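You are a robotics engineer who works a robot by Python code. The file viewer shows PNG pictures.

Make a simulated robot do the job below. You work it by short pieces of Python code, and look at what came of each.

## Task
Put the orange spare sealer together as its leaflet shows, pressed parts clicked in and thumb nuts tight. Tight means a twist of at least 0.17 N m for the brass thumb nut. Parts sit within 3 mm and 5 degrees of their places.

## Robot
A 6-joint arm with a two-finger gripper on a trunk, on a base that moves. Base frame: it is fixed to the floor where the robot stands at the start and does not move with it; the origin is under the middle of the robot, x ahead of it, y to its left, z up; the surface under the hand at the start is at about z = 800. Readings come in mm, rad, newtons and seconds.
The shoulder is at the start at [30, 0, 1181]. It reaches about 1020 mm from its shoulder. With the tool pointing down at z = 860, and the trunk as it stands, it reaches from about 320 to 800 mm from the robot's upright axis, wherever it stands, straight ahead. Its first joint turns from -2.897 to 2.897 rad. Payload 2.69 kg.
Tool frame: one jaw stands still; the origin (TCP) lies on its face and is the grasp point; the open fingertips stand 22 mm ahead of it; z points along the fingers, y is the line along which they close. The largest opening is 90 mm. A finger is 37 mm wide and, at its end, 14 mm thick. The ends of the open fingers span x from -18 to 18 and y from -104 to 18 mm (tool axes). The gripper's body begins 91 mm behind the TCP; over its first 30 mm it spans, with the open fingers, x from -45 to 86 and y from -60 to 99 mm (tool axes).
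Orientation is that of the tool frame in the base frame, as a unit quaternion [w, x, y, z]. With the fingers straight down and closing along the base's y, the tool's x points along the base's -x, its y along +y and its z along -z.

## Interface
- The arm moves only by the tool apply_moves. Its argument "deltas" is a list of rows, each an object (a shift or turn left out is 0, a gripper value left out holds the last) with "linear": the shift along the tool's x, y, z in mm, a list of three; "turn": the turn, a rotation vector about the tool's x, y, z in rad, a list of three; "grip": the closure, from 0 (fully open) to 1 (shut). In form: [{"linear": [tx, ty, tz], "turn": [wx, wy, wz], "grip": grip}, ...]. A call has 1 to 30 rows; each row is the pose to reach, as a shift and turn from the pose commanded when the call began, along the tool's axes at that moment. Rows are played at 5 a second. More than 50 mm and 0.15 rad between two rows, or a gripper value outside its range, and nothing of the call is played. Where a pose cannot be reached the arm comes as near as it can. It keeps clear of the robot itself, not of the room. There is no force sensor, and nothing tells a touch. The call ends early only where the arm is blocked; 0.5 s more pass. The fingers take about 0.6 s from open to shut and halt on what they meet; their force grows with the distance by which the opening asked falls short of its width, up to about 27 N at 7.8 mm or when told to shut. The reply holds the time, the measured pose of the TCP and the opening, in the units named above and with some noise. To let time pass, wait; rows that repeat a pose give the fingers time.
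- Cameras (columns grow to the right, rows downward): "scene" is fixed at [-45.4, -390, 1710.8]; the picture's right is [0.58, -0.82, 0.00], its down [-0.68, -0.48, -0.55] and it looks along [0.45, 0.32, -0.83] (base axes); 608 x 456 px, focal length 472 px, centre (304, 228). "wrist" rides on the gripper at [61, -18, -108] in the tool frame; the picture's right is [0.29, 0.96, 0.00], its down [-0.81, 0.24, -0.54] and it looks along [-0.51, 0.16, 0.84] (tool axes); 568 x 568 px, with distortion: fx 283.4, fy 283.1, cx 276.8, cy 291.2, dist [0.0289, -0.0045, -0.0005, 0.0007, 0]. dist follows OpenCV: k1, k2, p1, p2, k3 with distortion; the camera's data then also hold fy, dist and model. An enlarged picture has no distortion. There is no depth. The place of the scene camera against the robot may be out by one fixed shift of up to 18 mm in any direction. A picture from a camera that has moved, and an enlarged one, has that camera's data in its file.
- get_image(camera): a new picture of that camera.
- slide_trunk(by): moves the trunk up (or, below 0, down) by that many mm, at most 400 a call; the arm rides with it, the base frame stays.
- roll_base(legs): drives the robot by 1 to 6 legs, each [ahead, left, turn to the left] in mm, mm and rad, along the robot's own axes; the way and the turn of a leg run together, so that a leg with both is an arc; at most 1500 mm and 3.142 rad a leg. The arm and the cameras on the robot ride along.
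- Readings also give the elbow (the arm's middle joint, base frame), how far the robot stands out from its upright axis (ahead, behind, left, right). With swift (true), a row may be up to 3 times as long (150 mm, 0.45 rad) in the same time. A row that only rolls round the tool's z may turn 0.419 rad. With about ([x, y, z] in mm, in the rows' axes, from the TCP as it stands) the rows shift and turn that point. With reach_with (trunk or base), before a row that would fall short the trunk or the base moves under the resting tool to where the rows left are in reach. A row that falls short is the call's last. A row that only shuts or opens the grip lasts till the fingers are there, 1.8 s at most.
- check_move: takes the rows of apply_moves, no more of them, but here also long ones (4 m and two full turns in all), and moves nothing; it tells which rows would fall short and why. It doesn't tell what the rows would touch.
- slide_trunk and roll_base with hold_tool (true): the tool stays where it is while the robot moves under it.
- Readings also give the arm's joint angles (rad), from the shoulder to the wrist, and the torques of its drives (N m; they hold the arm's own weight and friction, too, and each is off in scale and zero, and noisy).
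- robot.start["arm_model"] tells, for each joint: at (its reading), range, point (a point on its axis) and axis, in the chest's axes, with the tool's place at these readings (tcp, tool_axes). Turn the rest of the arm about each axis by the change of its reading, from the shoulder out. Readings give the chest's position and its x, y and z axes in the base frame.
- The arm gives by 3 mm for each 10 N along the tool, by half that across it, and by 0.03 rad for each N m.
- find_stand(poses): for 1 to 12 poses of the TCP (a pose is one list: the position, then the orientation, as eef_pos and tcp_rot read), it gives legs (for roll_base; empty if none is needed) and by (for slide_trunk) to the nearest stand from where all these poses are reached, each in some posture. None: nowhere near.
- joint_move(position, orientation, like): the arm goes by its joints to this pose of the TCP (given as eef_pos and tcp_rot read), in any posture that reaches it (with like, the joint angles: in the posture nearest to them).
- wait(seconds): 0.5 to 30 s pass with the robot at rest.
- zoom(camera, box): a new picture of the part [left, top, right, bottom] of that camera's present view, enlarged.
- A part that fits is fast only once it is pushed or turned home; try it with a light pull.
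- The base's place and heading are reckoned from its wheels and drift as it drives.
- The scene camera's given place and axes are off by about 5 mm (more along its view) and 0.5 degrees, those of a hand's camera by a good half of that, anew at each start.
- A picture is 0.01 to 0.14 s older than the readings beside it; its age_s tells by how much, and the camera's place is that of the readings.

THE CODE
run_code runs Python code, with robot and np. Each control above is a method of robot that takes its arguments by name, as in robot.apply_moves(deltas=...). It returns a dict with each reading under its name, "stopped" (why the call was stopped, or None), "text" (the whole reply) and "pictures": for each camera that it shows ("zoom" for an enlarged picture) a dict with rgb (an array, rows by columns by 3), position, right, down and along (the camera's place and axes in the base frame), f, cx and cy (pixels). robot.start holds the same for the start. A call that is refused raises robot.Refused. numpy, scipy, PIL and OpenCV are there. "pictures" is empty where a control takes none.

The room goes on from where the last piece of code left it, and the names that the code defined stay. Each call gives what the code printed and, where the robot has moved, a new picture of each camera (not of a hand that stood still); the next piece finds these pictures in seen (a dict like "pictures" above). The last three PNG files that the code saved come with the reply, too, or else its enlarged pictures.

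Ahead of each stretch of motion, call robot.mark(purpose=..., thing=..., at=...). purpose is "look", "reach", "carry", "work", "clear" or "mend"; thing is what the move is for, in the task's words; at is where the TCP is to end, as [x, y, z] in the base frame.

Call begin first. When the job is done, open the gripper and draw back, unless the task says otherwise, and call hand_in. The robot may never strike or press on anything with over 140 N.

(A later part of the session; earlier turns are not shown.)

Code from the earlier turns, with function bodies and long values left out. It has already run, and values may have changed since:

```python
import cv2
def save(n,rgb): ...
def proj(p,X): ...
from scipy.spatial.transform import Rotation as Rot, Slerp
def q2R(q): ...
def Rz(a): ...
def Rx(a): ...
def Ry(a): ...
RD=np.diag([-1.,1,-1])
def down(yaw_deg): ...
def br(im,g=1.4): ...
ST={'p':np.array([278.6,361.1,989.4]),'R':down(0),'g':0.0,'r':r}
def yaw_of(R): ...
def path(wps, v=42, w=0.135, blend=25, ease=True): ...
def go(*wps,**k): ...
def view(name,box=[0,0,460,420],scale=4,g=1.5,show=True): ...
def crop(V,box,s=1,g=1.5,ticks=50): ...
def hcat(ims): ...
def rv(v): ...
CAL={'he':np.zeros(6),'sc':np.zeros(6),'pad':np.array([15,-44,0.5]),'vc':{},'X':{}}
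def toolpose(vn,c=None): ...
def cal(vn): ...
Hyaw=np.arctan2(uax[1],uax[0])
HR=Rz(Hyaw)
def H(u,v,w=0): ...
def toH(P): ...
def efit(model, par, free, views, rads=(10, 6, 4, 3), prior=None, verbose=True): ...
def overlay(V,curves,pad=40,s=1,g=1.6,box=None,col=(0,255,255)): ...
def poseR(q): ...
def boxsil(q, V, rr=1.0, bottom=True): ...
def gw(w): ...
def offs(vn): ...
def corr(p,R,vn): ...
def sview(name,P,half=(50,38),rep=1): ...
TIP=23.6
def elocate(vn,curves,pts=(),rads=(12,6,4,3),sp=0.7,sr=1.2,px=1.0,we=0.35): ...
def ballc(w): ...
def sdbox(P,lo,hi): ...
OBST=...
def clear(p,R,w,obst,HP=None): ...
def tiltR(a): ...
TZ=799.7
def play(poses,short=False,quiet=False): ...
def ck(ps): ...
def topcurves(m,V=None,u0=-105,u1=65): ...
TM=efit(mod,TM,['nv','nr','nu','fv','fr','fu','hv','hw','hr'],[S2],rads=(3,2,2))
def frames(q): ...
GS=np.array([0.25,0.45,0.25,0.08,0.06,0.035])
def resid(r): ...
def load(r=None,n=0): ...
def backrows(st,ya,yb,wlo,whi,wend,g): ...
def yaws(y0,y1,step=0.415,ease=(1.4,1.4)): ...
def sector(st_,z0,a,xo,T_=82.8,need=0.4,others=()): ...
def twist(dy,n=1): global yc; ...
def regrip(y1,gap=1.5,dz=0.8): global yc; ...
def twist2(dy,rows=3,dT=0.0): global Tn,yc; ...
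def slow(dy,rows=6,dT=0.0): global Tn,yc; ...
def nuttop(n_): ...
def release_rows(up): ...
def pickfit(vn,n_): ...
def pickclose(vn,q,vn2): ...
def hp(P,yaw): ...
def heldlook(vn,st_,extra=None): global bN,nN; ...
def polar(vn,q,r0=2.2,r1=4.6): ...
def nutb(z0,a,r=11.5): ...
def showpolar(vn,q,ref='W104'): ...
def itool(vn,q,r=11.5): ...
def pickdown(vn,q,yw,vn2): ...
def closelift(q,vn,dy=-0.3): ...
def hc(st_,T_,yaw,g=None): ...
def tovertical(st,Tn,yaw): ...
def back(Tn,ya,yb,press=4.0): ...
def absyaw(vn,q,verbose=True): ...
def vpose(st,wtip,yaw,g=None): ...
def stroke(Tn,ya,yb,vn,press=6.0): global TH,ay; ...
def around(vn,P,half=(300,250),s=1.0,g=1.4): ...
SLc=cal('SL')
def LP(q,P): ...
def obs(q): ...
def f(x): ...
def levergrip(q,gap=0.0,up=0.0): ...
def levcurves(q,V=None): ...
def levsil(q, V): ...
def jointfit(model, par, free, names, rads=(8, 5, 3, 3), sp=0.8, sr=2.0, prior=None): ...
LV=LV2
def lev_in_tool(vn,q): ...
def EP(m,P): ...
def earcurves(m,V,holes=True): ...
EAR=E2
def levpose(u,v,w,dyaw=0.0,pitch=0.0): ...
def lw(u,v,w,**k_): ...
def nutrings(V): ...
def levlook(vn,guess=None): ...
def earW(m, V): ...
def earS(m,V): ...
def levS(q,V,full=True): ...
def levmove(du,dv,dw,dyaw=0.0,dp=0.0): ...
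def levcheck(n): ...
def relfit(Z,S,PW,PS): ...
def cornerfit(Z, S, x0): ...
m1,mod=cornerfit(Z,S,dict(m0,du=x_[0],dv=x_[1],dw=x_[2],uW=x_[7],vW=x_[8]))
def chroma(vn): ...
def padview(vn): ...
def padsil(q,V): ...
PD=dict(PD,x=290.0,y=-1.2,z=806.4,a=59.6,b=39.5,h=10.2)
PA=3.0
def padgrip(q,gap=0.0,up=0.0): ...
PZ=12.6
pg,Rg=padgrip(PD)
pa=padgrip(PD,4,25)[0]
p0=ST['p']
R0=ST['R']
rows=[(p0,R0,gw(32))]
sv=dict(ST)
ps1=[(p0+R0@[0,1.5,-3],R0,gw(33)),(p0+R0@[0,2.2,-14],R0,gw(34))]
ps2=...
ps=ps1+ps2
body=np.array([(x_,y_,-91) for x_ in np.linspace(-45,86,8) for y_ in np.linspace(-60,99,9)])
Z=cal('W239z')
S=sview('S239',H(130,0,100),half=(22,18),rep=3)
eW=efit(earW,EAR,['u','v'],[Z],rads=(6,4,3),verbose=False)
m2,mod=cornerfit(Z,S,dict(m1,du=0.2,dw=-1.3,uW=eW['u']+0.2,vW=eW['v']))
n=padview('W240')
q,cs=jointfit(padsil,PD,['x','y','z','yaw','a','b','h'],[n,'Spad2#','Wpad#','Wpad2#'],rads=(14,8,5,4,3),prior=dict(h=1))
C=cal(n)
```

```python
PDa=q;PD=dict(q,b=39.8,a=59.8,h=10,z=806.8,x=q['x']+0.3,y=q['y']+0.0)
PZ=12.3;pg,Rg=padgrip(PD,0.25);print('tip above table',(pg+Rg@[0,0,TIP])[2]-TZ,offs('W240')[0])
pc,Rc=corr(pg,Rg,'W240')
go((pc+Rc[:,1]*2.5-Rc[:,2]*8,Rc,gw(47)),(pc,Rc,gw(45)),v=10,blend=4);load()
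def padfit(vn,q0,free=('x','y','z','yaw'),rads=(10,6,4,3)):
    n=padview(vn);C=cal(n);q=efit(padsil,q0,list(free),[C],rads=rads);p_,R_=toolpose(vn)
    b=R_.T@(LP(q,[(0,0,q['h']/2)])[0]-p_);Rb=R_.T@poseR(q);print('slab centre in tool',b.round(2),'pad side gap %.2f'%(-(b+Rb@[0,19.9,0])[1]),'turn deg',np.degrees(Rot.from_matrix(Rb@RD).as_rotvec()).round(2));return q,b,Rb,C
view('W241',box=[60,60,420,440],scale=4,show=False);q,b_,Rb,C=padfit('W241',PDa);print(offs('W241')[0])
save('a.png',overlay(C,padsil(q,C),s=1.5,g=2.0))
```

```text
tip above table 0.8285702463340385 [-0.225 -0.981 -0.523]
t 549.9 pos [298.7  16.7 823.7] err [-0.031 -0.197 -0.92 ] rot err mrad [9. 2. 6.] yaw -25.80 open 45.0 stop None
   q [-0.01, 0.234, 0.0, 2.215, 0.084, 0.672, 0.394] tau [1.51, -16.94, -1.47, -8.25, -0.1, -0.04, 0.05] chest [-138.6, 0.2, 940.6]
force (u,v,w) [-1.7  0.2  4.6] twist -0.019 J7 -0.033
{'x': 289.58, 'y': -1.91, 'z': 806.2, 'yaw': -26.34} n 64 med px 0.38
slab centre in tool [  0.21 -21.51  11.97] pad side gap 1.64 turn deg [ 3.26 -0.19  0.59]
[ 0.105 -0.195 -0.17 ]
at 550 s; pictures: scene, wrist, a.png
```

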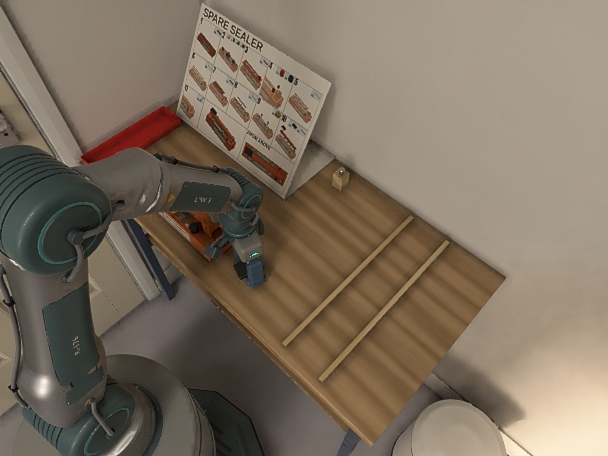

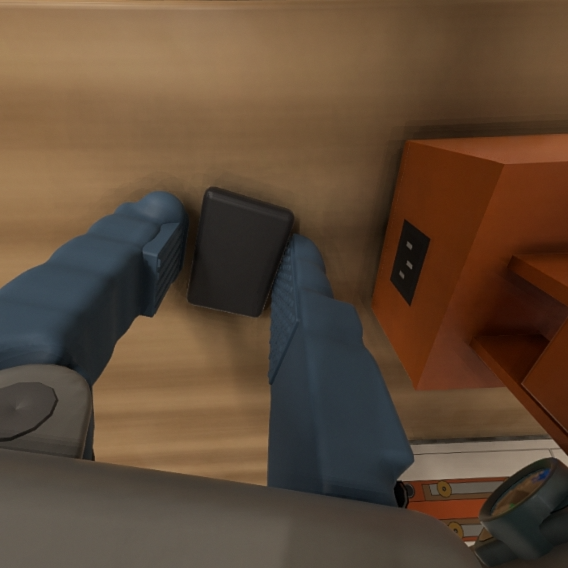

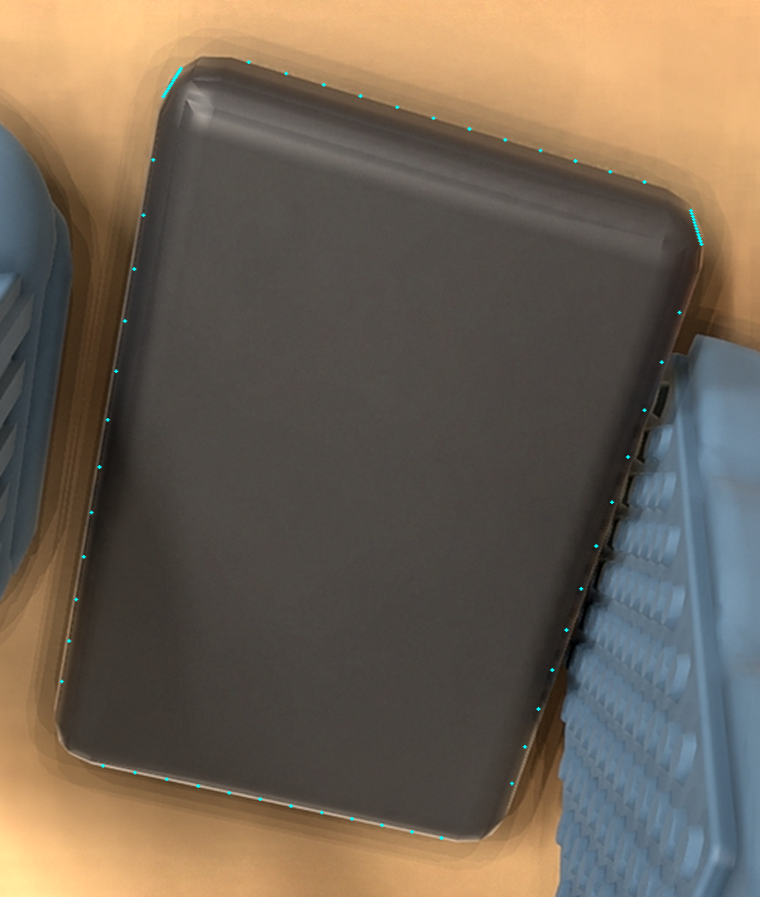

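```python
r=ST['r'];e=resid(r);print(e.round(2),GS)
ax,pt,Rs,tcp=frames(r['joint angles']);Rt=q2R(r['tcp_rot'])
for name,b in (('tip',[0,3,TIP]),('ball',[0,-55,19]),('bracket',[0,85,-91]),('bracket2',[-20,70,-85])):
    P=tcp+Rt@b;J=np.array([np.cross(a,(P-o)/1000) for a,o in zip(ax,pt)])
    x,res,_,_=np.linalg.lstsq(-J/GS[:,None],e/GS,rcond=None);print(name,x.round(1),res)
S=sview('S241',H(135,0,105),half=(40,32),rep=2);save('a.png',cv2.resize(br(S['rgb'],1.5),None,fx=2.5,fy=2.5,interpolation=cv2.INTER_CUBIC))
V=view('tmpa',box=[400,200,568,568],scale=3,show=False);save('b.png',br(V['rgb'],1.5))
```

```text
[ 0.86  1.96  1.5  -0.21  0.11 -0.03] [0.25  0.45  0.25  0.08  0.06  0.035]
tip [0.4 1.4 4.6] [3.006]
ball [0.8 2.  4.6] [0.707]
bracket [0.4 1.3 3.7] [7.326]
bracket2 [0.2 1.1 3.8] [10.793]
at 550 s; pictures: a.png, b.png
```

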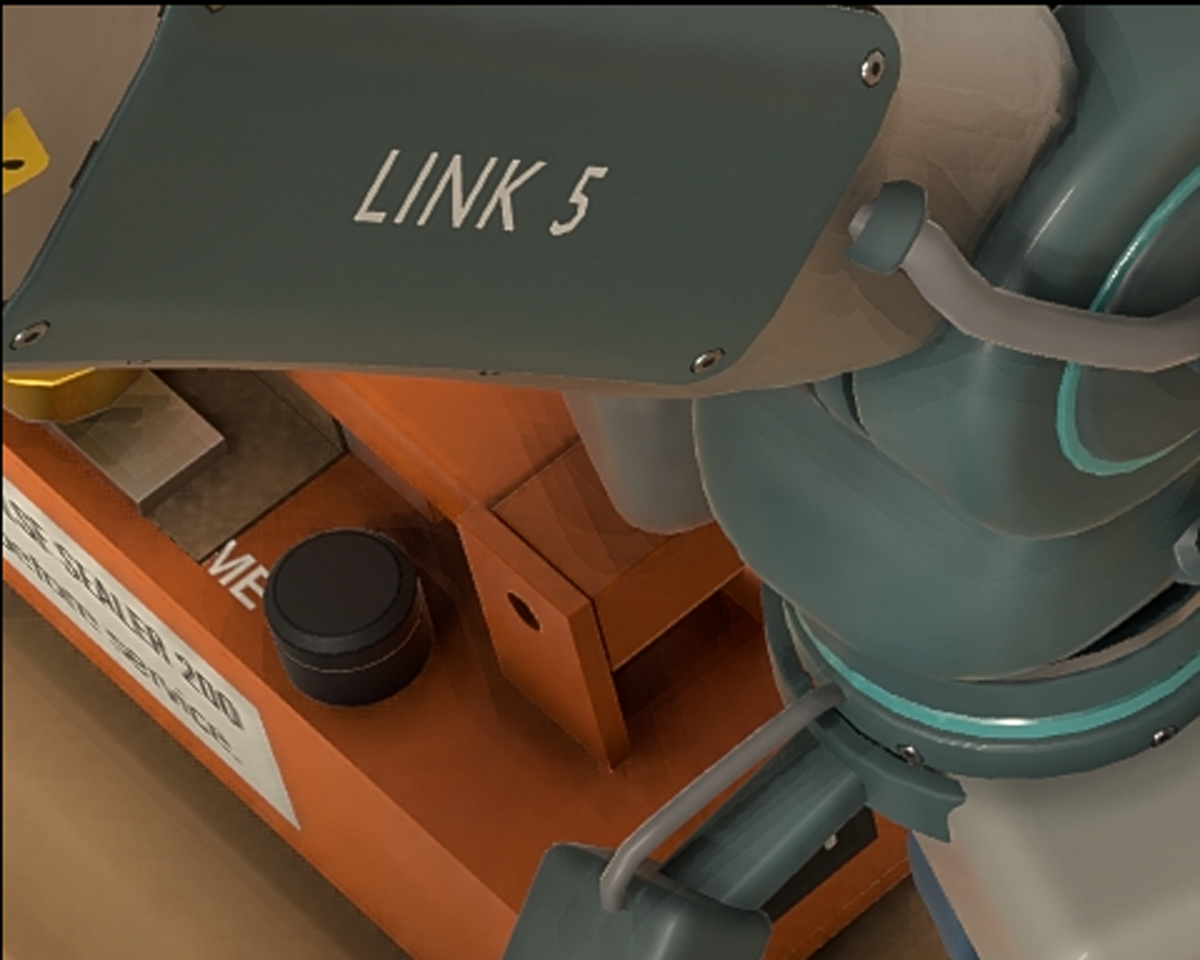

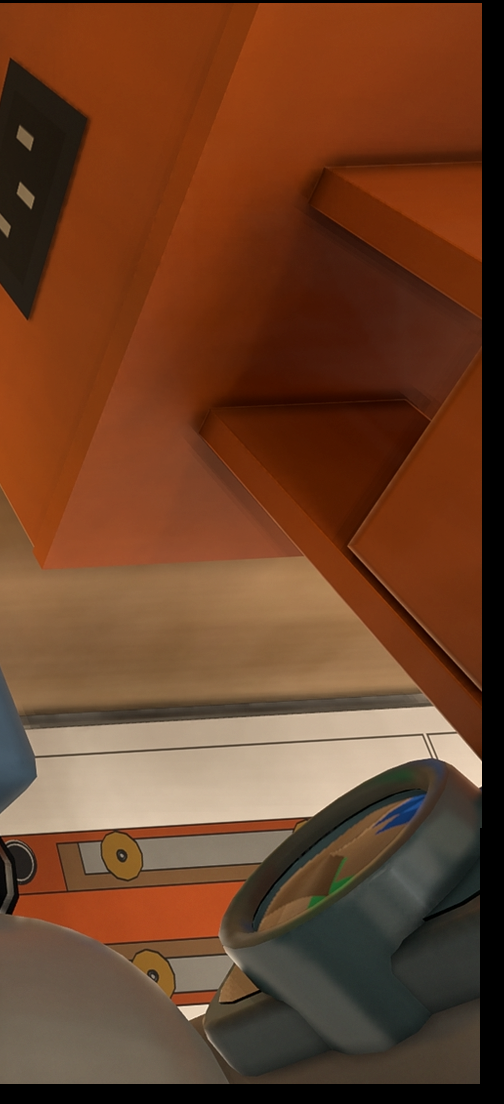

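```python
R0=ST['R'];p1=ST['p']+R0@[0,-1.4,0]+[0,0,1.5]
play([(p1,R0,gw(43)),(p1,R0,gw(32))],short=True);load()
assert 36<ST['r']['opening']<41
robot.mark(purpose='carry',thing='black handle pad',at=H(-119.3,20,126).tolist())
play([(p1+[0,0,4],R0,ST['g']),(p1+[0,0,16],R0,ST['g'])],short=True)
view('W242',box=[60,60,420,440],scale=4,show=False);p_,R_=toolpose('W242');o_=p_+R_@(b_+[0,1.6,0.3])-[0,0,5.07]
q,bP,RP,C=padfit('W242',dict(q,x=o_[0],y=o_[1],z=o_[2],rx=0,ry=0),free=('x','y','z','yaw','rx','ry'))
save('a.png',overlay(C,padsil(q,C),s=1.5,g=2.0))
```

```text
t 550.6 pos [298.   13.3 825.8] err [-0.115 -2.342 -0.248] rot err mrad [9. 2. 6.] yaw -25.80 open 39.4 stop None
force (u,v,w) [0.4 0.1 0. ] twist -0.029 J7 -0.013
t 551.5 pos [297.3  15.9 841.6] err [-0.815  0.258 -0.448] rot err mrad [9. 2. 6.] yaw -25.80 open 38.8 stop None
{'x': 288.96, 'y': -2.42, 'z': 824.64, 'yaw': -25.81, 'rx': -0.33, 'ry': 0.69} n 57 med px 0.21
slab centre in tool [  0.25 -20.07  11.33] pad side gap 0.20 turn deg [3.56 0.42 0.09]
at 552 s; pictures: scene, wrist, a.png
```

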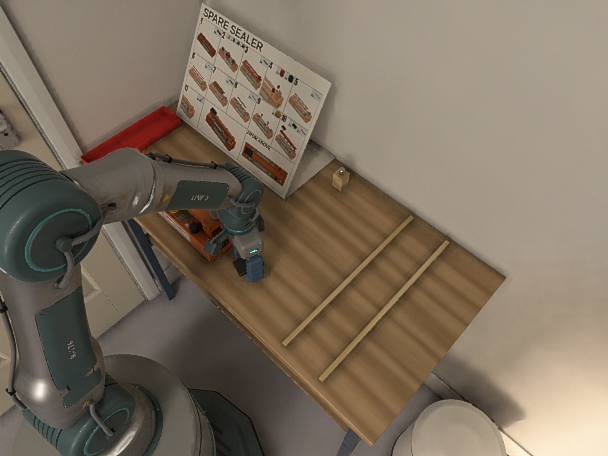

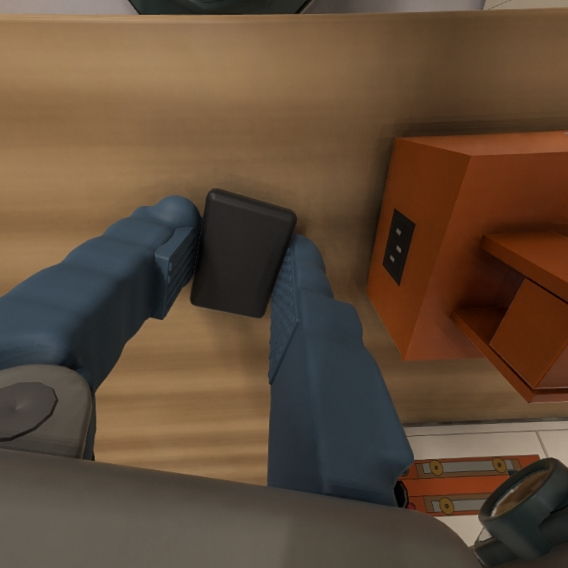

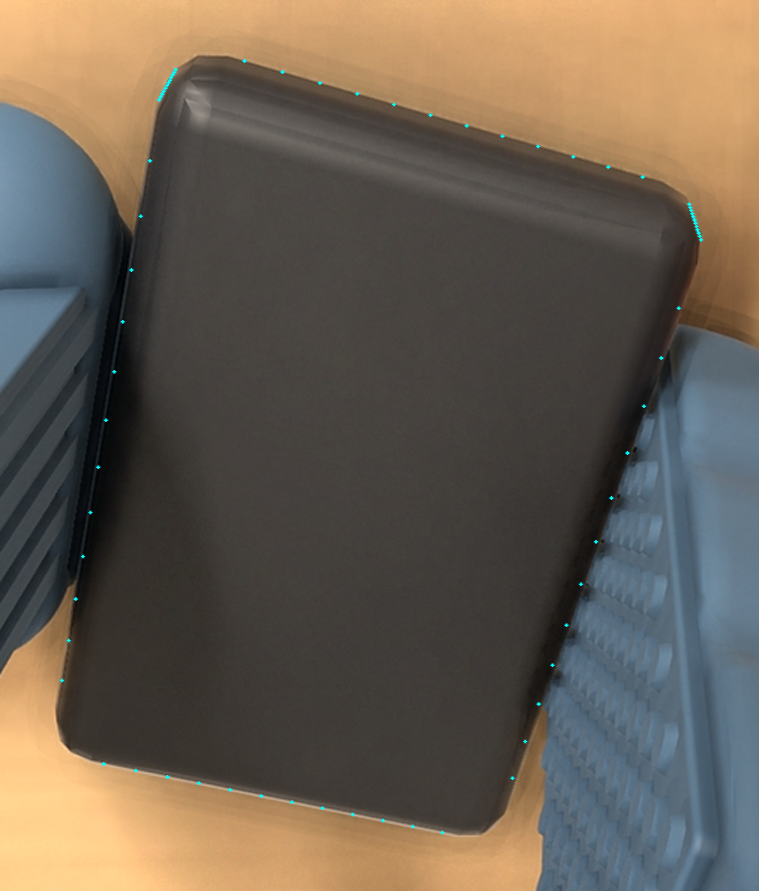

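```python
def bosssil(q,V):
    def sub(q):
        o=LP(q,[(q['bu'],q.get('bv',0),q['t'])])[0];return dict(x=o[0],y=o[1],z=o[2],yaw=q['yaw'],rx=q.get('rx',0),ry=q.get('ry',0),a=2*q['bl'],b=2*q['bw'],h=q['bh'])
    b1=sub(q);b1['_vis']=sub(q.get('_vis',q));return boxsil(b1,V,rr=0.9)
def levboss(q,V): return [c for c in levsil(q,V)]+bosssil(q,V)
LB,cs=jointfit(levboss,dict(LV,bl=15,bw=5,bh=6,bu=-254.5),['x','y','z','yaw','L','bu','bl','bw','bh'],['SL','W44'],rads=(5,4,3,2))
CAL['vc']['W44']=cs['W44'];C=cal('W44');c2=proj(C,LP(LB,[(-262,0,9)]))[0].astype(int)
save('a.png',hcat([overlay(SLc,levboss(LB,SLc),s=5,g=1.2,box=[40,50,220,190]),overlay(C,levboss(LB,C),s=2.5,g=1.3,box=[c2[0]-140,c2[1]-140,c2[0]+140,c2[1]+140])]))
RP=Rx(np.radians(3.35))@Ry(np.radians(0.15))@Rz(np.radians(0.1))@RD;print(np.degrees(Rot.from_matrix(RP@RD).as_rotvec()))
def padpose(u,v,w,dyaw=0.0):
    Rl=HR@Rz(np.radians(dyaw));R_=Rl@RP.T;return H(u,v,w)-R_@bP,R_
OCc=np.array([-1.6,-0.9,0.8]);dRc=rv(-np.array([2,2,4])/1000)
def pw(u,v,w,**k_): p_,R_=padpose(u,v,w,**k_);return p_-OCc,dRc@R_,None
BU=135.8+LB['bu'];print(BU,yaw_of(padpose(BU,0,125)[1]))
wps=[pw(226,5,95,dyaw=64),pw(180,3,141,dyaw=50),pw(-90,0,142,dyaw=3),pw(BU,0,139),pw(BU,0,126)]
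ps=path(wps,v=42,blend=24)
pts=np.array([(x_,y_,-5) for x_ in np.linspace(-30,30,7) for y_ in (-20,0,20)]+[(x_,y_,-12) for x_ in np.linspace(-22,22,7) for y_ in (-12,0,12)])
for p_,R_,_ in ps:
    Q_=toH(p_+OCc+(bP+pts@RP.T)@R_.T);d_={k_:float(f(Q_).min()) for k_,f in OBST.items()};k_=min(d_,key=d_.get);print(toH(p_).round(0),'%.0f'%yaw_of(R_),'%.1f %s'%(d_[k_],k_),'%.1f %s'%clear(toH(p_+OCc),HR.T@R_,39,OBST))
ck(ps)
```

```text
{'x': 441.76, 'y': -420.81, 'z': 824.56, 'yaw': -97.12, 'L': 284.91, 'bu': -254.8, 'bl': 15.37, 'bw': 3.98, 'bh': 4.83} med px 0.48
  W44 [-2.85  0.02 -0.88  1.24 -0.03 -0.5 ]
[3.35  0.147 0.104]
-118.9991888032526 -97.72486313166664
[213.  12.  57.] -28 45.5 housing 34.0 housing
[208.  14.  94.] -32 40.7 housing 32.7 housing
[191.  16. 125.] -39 28.8 earN 23.1 lever
[165.  17. 147.] -47 24.4 earN 22.1 earF
[127.  18. 153.] -55 25.8 earN 26.8 earF
[ 86.  18. 153.] -62 27.1 earF 28.3 lever
[ 44.  19. 153.] -70 27.6 lever 28.5 lever
[  2.  19. 153.] -78 27.8 lever 28.7 lever
[-39.  20. 153.] -85 27.9 lever 28.9 lever
[-81.  21. 154.] -93 22.6 boss 27.5 boss
[-118.   21.  150.] -98 18.3 boss 24.6 boss
[-120.   21.  138.] -98 6.3 boss 14.9 lever
12 every row is in reach
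at 552 s; pictures: scene, wrist, a.png
```

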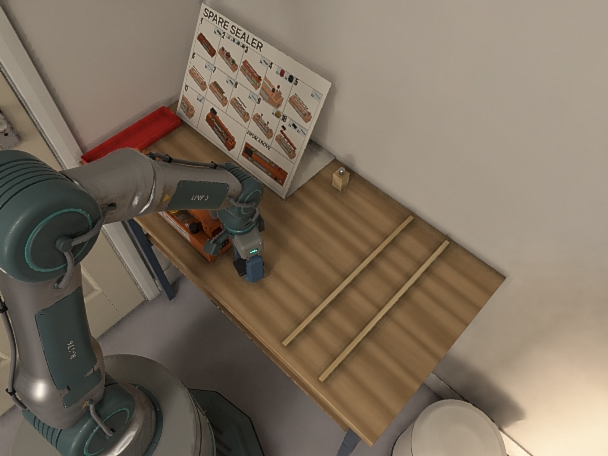

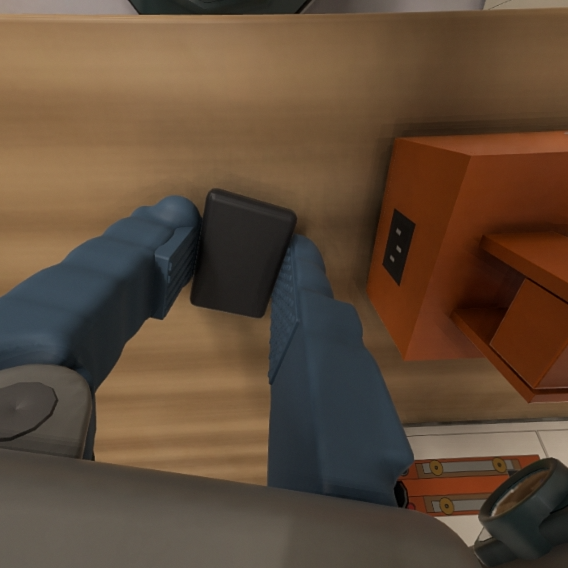

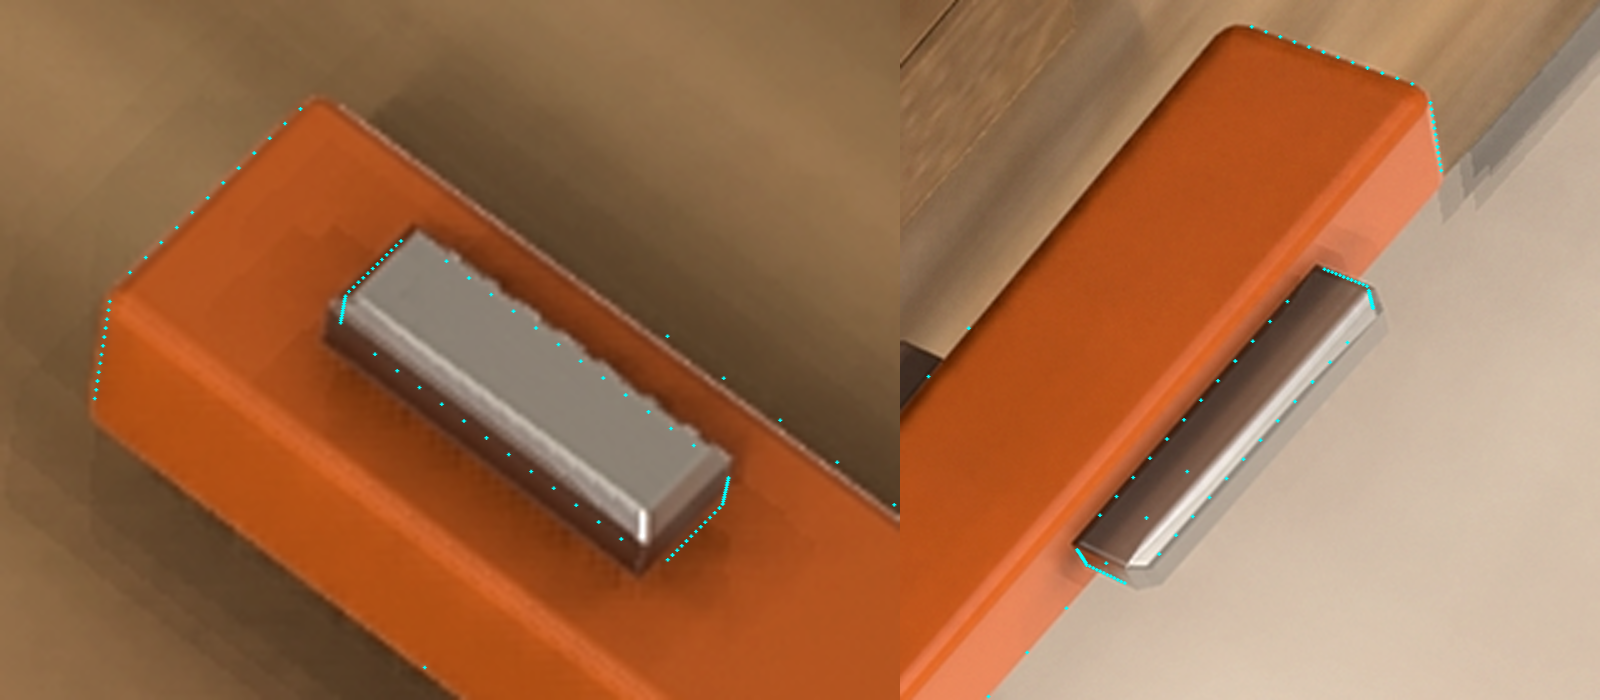

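```python
BU=-118.7
wps=[pw(226,5,95,dyaw=64),pw(180,3,141,dyaw=50),pw(-90,0,142,dyaw=3),pw(BU,0,139),pw(BU,0,126)]
play(path(wps,v=42,blend=24))
view('W243',box=[60,40,420,500],scale=4,show=False)
lo=H(135.8,-0.2,92.6);LH=dict(LV,x=lo[0],y=lo[1],z=lo[2],yaw=np.degrees(Hyaw),rx=0,ry=0,bl=15,bw=5,bh=7,bu=-254.4,L=284.4)
C=cal('W243');p_,R_=toolpose('W243');o_=p_+R_@bP;e_=Rot.from_matrix(R_@RP).as_euler('ZYX',degrees=True)
qp=dict(q,x=o_[0],y=o_[1],z=o_[2]-5.07,yaw=e_[0],ry=e_[1],rx=e_[2])
save('a.png',overlay(C,levboss(LH,C)+padsil(qp,C)+topcurves(TM)[:8],s=1.0,g=1.8))
S=sview('S243',H(-120,0,112),half=(28,24),rep=3);save('b.png',hcat([overlay(S,levboss(LH,S)+padsil(qp,S),s=2.6,g=1.8,box=[0,0,336,288]),crop(S,[0,0,336,288],2.6,1.8)]))
```

```text
t 554.9 pos [351.  343.8 937.1] err [-1.773 -1.906  0.384] rot err mrad [ 5.  1. 10.] yaw -97.38 open 38.8 stop None
   q [-0.658, 0.429, 0.0, 1.562, -0.047, 1.107, 2.382] tau [0.96, -27.71, -1.3, -12.58, 0.07, -0.16, 0.02] chest [-139.0, -0.0, 941.0]
at 555 s; pictures: scene, wrist, a.png, b.png
```

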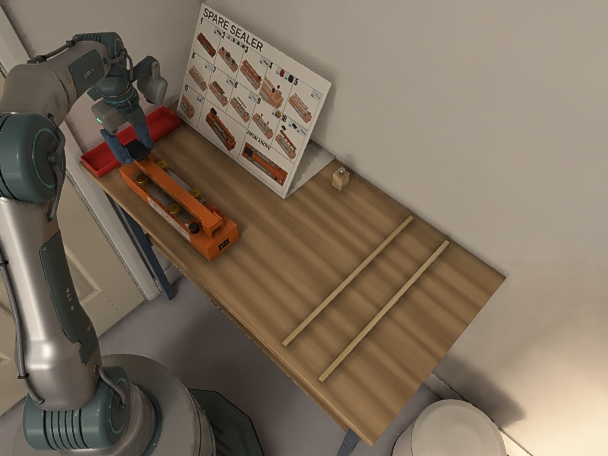

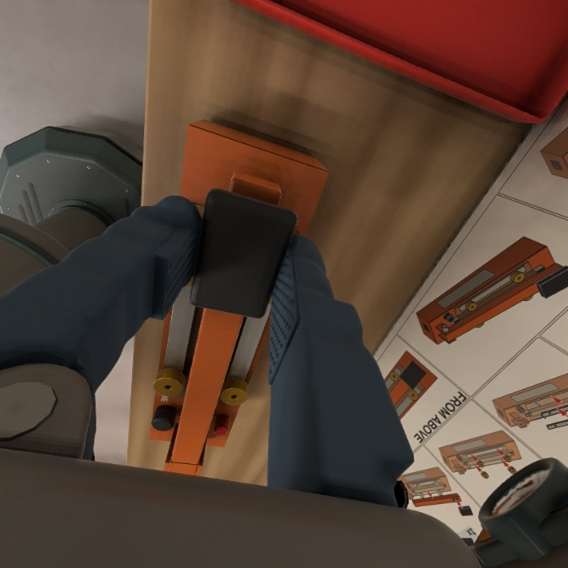

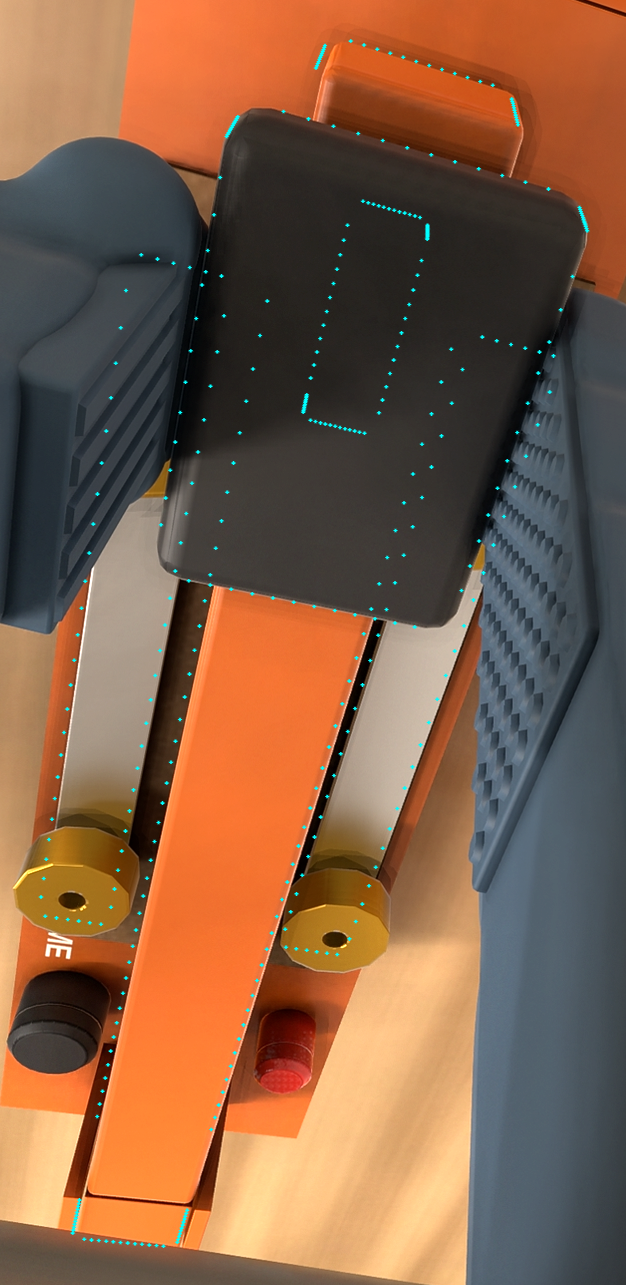

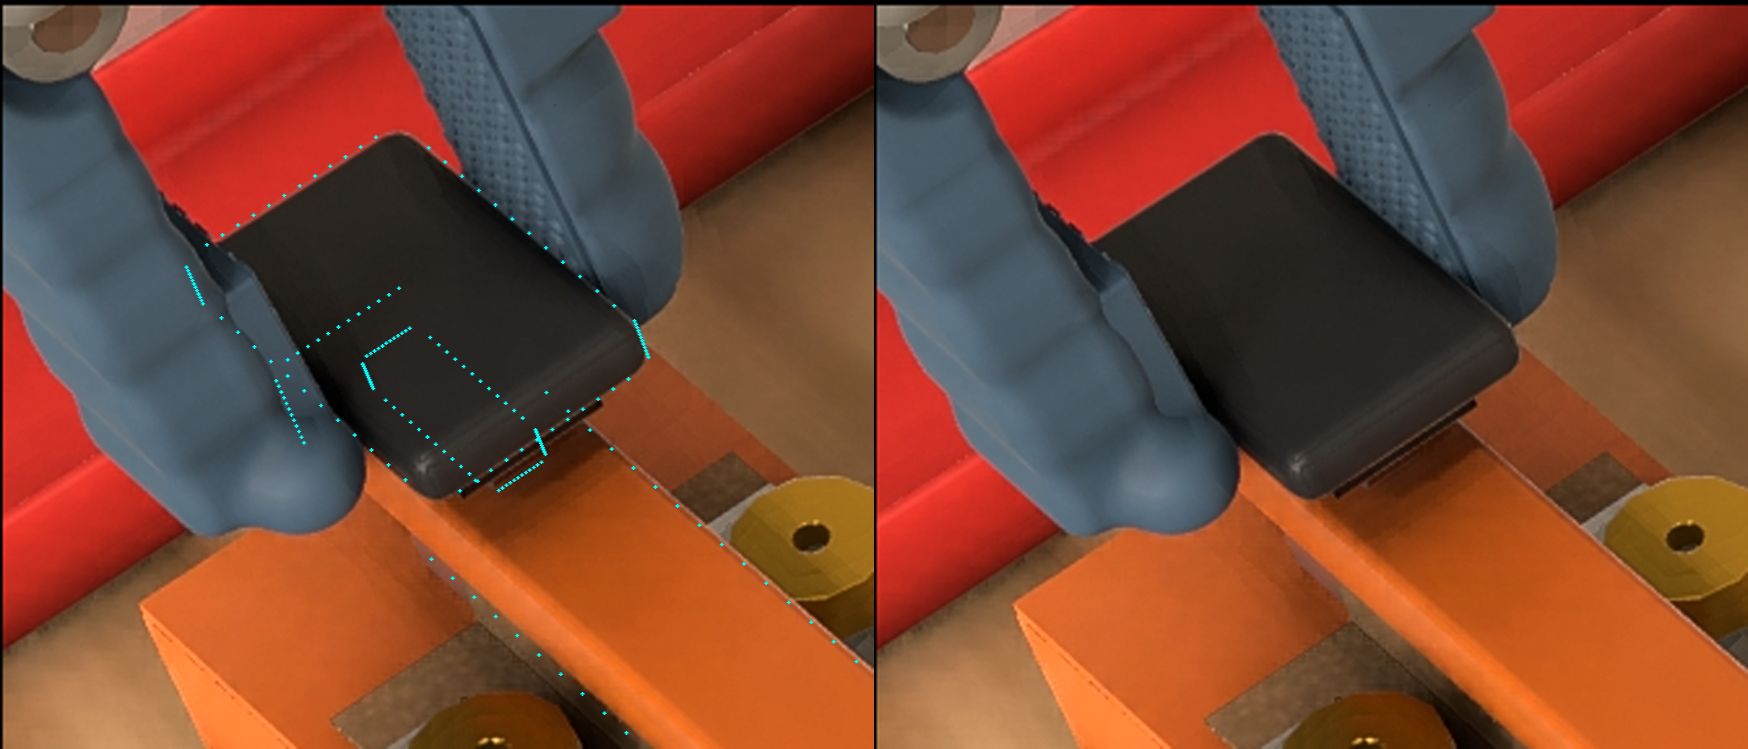

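```python
def levleft(q,V):
    b,t,d,L=q['b'],q['t'],q['d'],q['L'];S_=lambda p,r,n=10: LP(q,np.linspace(p,r,n));cs=levsil(q,V);c0=levsil(q.get('_vis',q),V);v=q.get('_vis',q);out=[]
    for c,c_ in zip(cs,c0):
        l0=(c_-np.array([v['x'],v['y'],v['z']]))@poseR(v)
        if np.ptp(l0[:,0])>100:
            p0,p1=c[0],c[-1];x0,x1=l0[0,0],l0[-1,0];at=lambda x:p0+(p1-p0)*(x-x0)/(x1-x0)
            out.append(np.linspace(at(-185),at(-20),30))
            if V['f']<2000 and v.get('show_end',True): out.append(np.linspace(at(-L+2.5),at(-L+v.get('endlen',8)),5))
        elif l0[:,0].mean()<-100 and V['f']<2000 and np.ptp(l0[:,1])>5: out.append(c)
    return out
def padlook(n,endlen=8):
    vn='W'+n;cl=[c[12:-3] for c in topcurves(TM)[:8] if len(c)>10]
    elocate(vn,cl+earW(EAR,None)[::2],(),rads=(14,8,4,3),sp=1.2,sr=3.5);C=cal(vn)
    ql=efit(levleft,dict(LH,endlen=endlen),['x','y','yaw'],[C],rads=(10,6,4,3))
    p_,R_=toolpose(vn);o_=p_+R_@bP;e_=Rot.from_matrix(R_@RP).as_euler('ZYX',degrees=True)
    qp=dict(q,x=o_[0],y=o_[1],z=o_[2]-5.07,yaw=e_[0],ry=e_[1],rx=e_[2])
    inl=lambda P:(P-LP(ql,[(-ql['L']+30,0,ql['t'])])[0])@poseR(ql)
    print('lever left end',toH(LP(ql,[(-ql['L'],0,0)])[0]).round(2),'hole',toH(LP(ql,[(0,0,0)])[0]).round(2),'offs',offs(vn)[0].round(2))
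    print('slab centre from boss foot (rigid)',inl(o_).round(2),'dyaw %.2f ry %.2f rx %.2f'%(qp['yaw']-ql['yaw'],qp['ry'],qp['rx']))
    qq=efit(padsil,qp,['x','y','z','yaw'],[cal(padview(vn))],rads=(6,4,3),verbose=False);print('slab centre (fit)',inl(LP(qq,[(0,0,qq['h']/2)])[0]).round(2),'dyaw %.2f'%(qq['yaw']-ql['yaw']),'in tool',(R_.T@(LP(qq,[(0,0,qq['h']/2)])[0]-p_)).round(2))
    save('a.png',overlay(C,levleft(ql,C)+padsil(qq,C)+cl,s=1.2,g=1.8));return ql,qq
ql,qq=padlook('243')
qs=efit(padsil,dict(qq,a=59.8,b=39.8,h=10),['x','y'],[S],rads=(4,3,2));ls=efit(levleft,ql,['x'],[S],rads=(5,3,2))
print('scene: slab',toH(LP(qs,[(0,0,5)])[0]).round(2),'wrist slab',toH(LP(qq,[(0,0,5)])[0]).round(2),'scene lever',toH(LP(ls,[(-254.4,0,0)])[0]).round(2))
```

```text
view corr [-0.771  0.1    0.284 -0.502  0.373 -0.677] edges px [-0.6, 1.1, -2.8, 0.7, 0.1, 0.0] pts []
{'x': 297.14, 'y': 95.25, 'yaw': -97.85} n 80 med px 0.33
lever left end [-148.33   -0.08   92.6 ] hole [136.07  -0.14  92.6 ] offs [-2.33 -1.46  1.31]
slab centre from boss foot (rigid) [ 0.31 -0.55 24.74] dyaw 0.16 ry 0.10 rx 0.05
slab centre (fit) [ 0.61 -0.37 24.02] dyaw 0.62 in tool [ -0.05 -19.92  12.06]
{'x': 330.69, 'y': 346.42} n 43 med px 0.47
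{'x': 297.97} n 2 med px 0.04
scene: slab [-117.31   -1.15  125.69] wrist slab [-117.71   -0.45  125.69] scene lever [-118.44    0.74   92.6 ]
at 555 s; pictures: a.png
```

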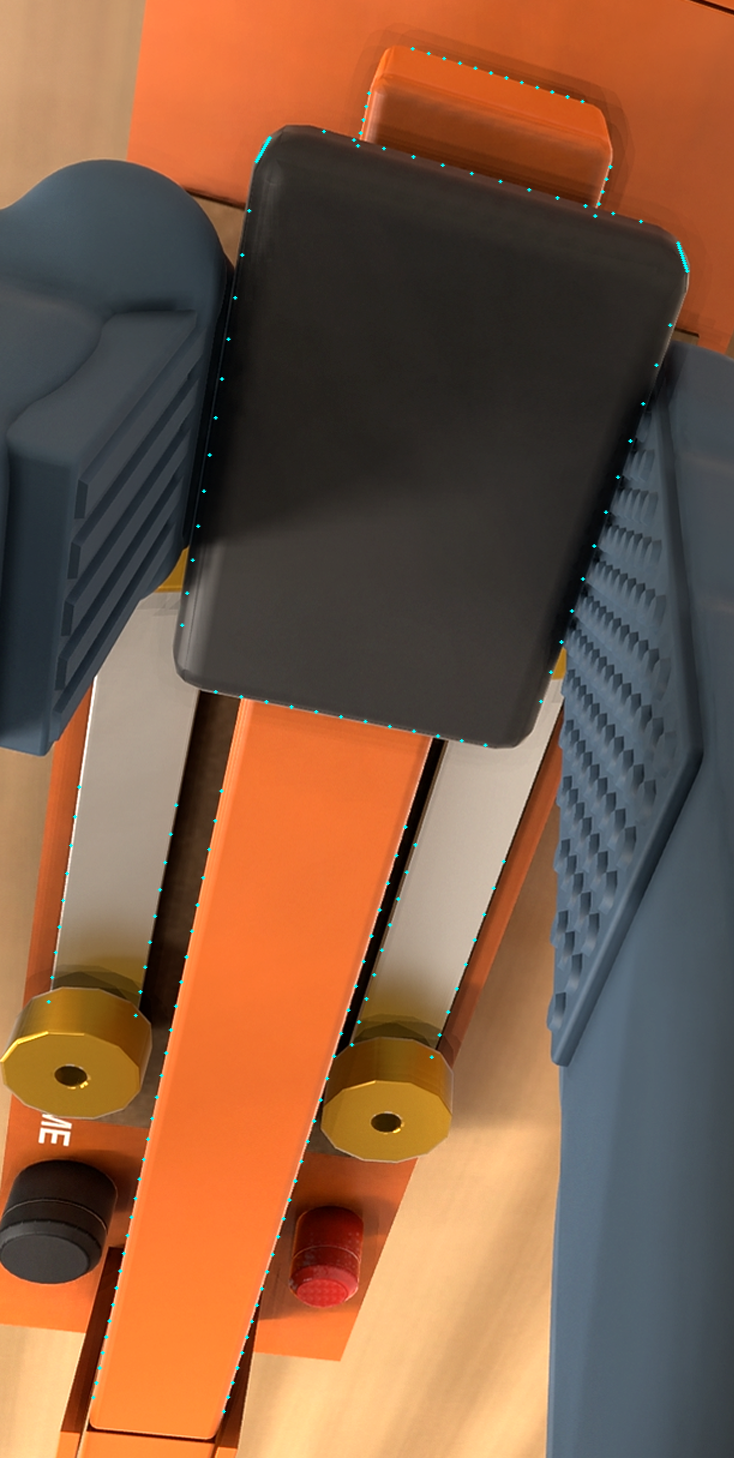

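```python
pP0=ST['p'].copy();RP0=rv(np.radians(-0.25)*HR[:,2])@ST['R'];cP=pP0+ST['R']@bP
def pm(du,dv,dw,g=None): return cP+HR@[du,dv,dw]-RP0@bP,RP0,ST['g'] if g is None else g
robot.mark(purpose='work',thing='black handle pad',at=pm(-0.5,0.55,-12.5)[0].tolist())
play([pm(-0.5,0.55,-3),pm(-0.5,0.55,-6.5),pm(-0.5,0.55,-9.5)],short=True);load()
view('W244',box=[60,40,420,500],scale=4,show=False);ql,qq=padlook('244',endlen=4)
S=sview('S244',H(-120,0,112),half=(28,24),rep=3);S2=sview('S244h',H(130,0,100),half=(22,18),rep=3);save('b.png',hcat([crop(S,[0,0,336,288],2.6,1.8),overlay(S2,mod(m2,S2),s=5,g=1.5,box=[60,50,230,200])]))
```

```text
t 555.8 pos [352.7 344.3 927.6] err [-0.674 -1.743  0.384] rot err mrad [6. 3. 5.] yaw -97.95 open 38.8 stop None
force (u,v,w) [-0.2 -0.7  0.7] twist -0.008 J7 -0.013
view corr [-1.091  0.125  0.676 -0.76   0.601 -0.646] edges px [-0.5, 1.1, -0.6, 0.5, None, None] pts []
{'x': 297.34, 'y': 95.26, 'yaw': -97.84} n 82 med px 0.27
lever left end [-148.36    0.08   92.6 ] hole [136.04   0.05  92.6 ] offs [-1.89 -1.39  1.46]
slab centre from boss foot (rigid) [-0.35  0.24 15.45] dyaw -0.31 ry 0.09 rx -0.10
slab centre (fit) [-0.23  0.23 14.98] dyaw -0.41 in tool [  0.13 -20.1   11.8 ]
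at 556 s; pictures: scene, wrist, a.png, b.png
```

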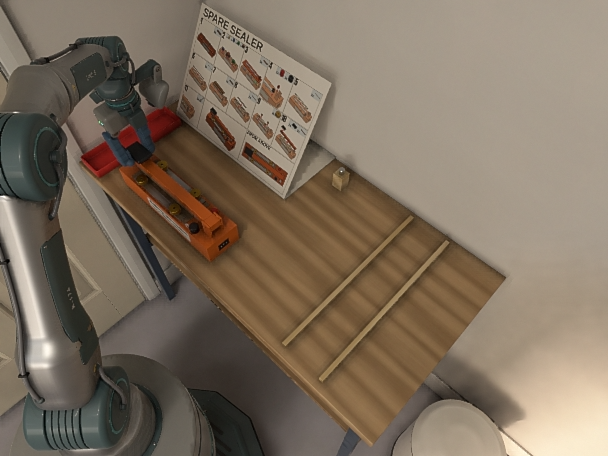

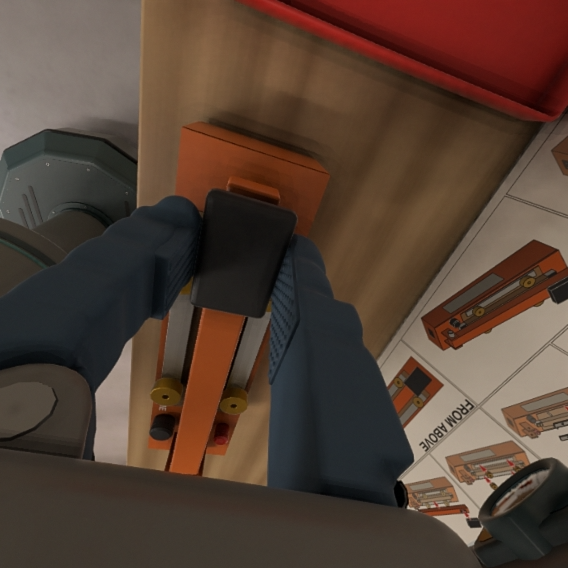

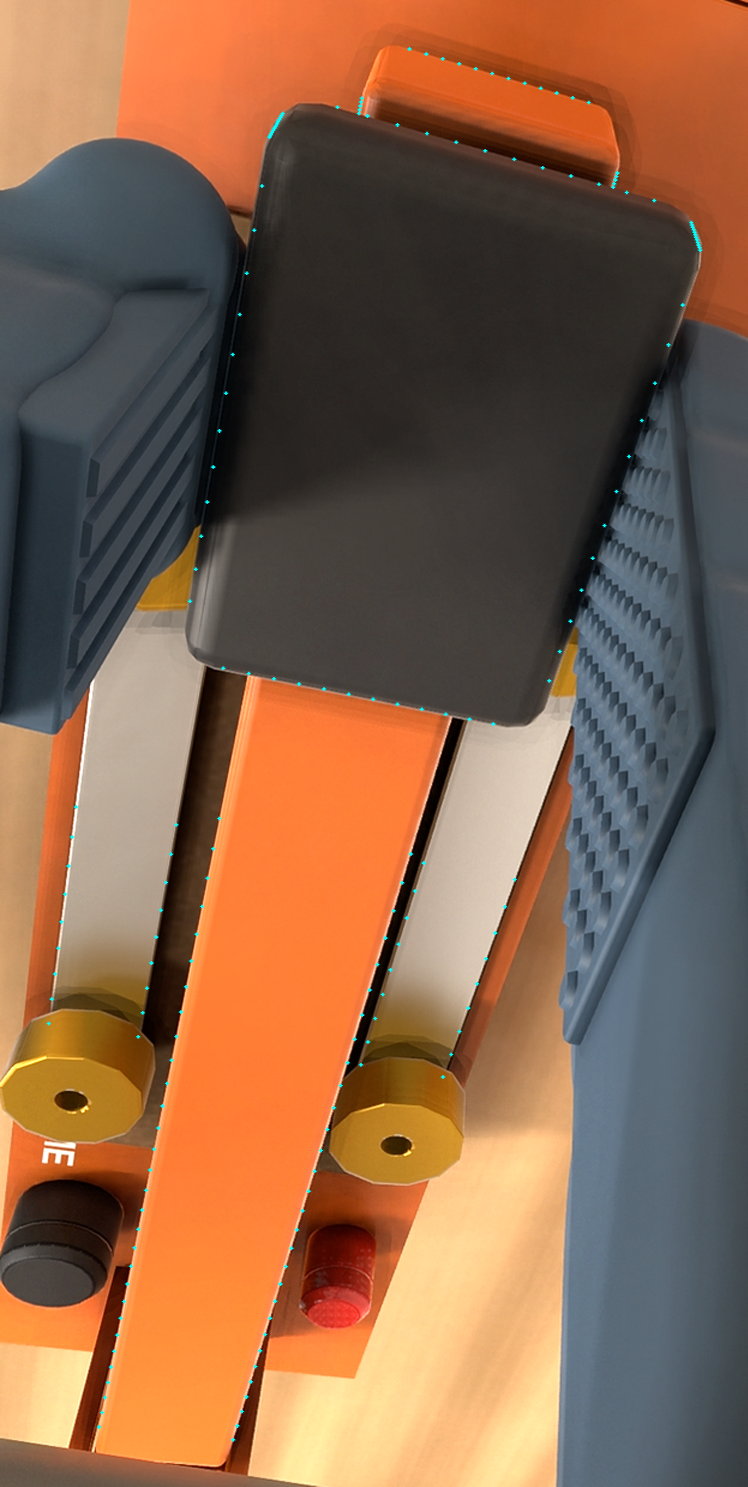

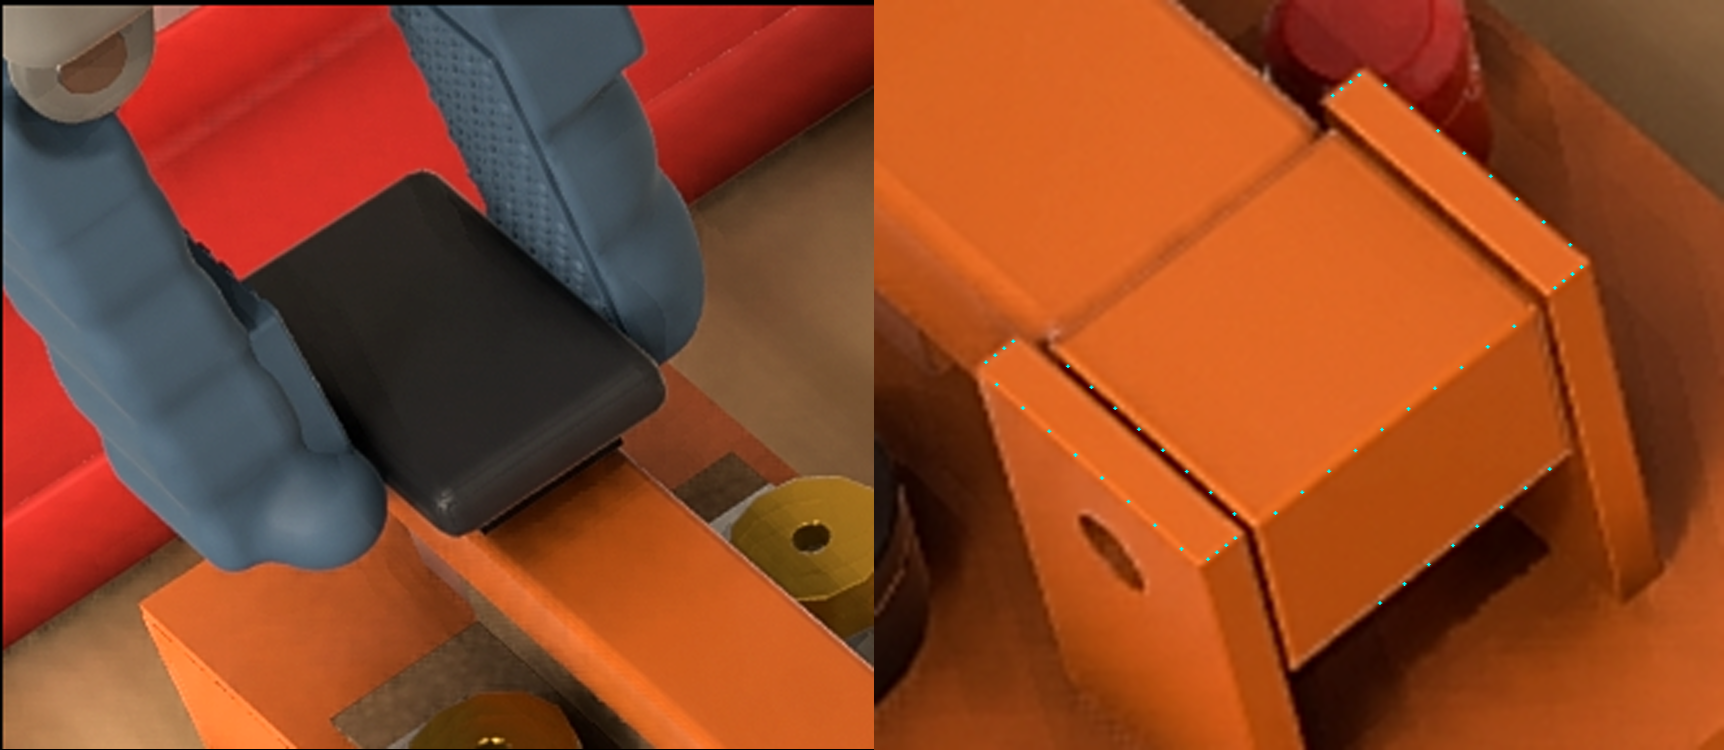

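```python
play([pm(-0.35,0.3,-12.0),pm(-0.25,-0.1,-14.0),pm(-0.2,-0.3,-15.3)],short=True);load()
view('W245',box=[60,40,420,500],scale=4,show=False);ql,qq=padlook('245',endlen=3)
S=sview('S245',H(-120,0,112),half=(28,24),rep=3);S2=sview('S245h',H(130,0,100),half=(22,18),rep=3);save('b.png',hcat([crop(S,[0,0,336,288],2.6,1.8),overlay(S2,mod(m2,S2),s=5,g=1.5,box=[60,50,230,200])]))
```

```text
t 556.6 pos [351.7 344.2 926.9] err [-0.791 -1.662  5.484] rot err mrad [7. 2. 5.] yaw -97.96 open 38.8 stop None
force (u,v,w) [-0.4  0.8 11.2] twist -0.063 J7 -0.074
view corr [-0.915  0.114  0.657 -0.788  0.566 -0.336] edges px [-0.5, 1.1, -2.9, 0.6, None, None] pts []
{'x': 297.15, 'y': 95.23, 'yaw': -97.89} n 82 med px 0.24
lever left end [-148.3     0.13   92.6 ] hole [136.1   -0.13  92.6 ] offs [-1.42 -0.99  5.96]
slab centre from boss foot (rigid) [-0.64 -0.21 14.12] dyaw -0.30 ry 0.29 rx -0.02
slab centre (fit) [-0.54 -0.21 13.64] dyaw -0.43 in tool [  0.15 -20.09  11.81]
at 557 s; pictures: scene, wrist, a.png, b.png
```

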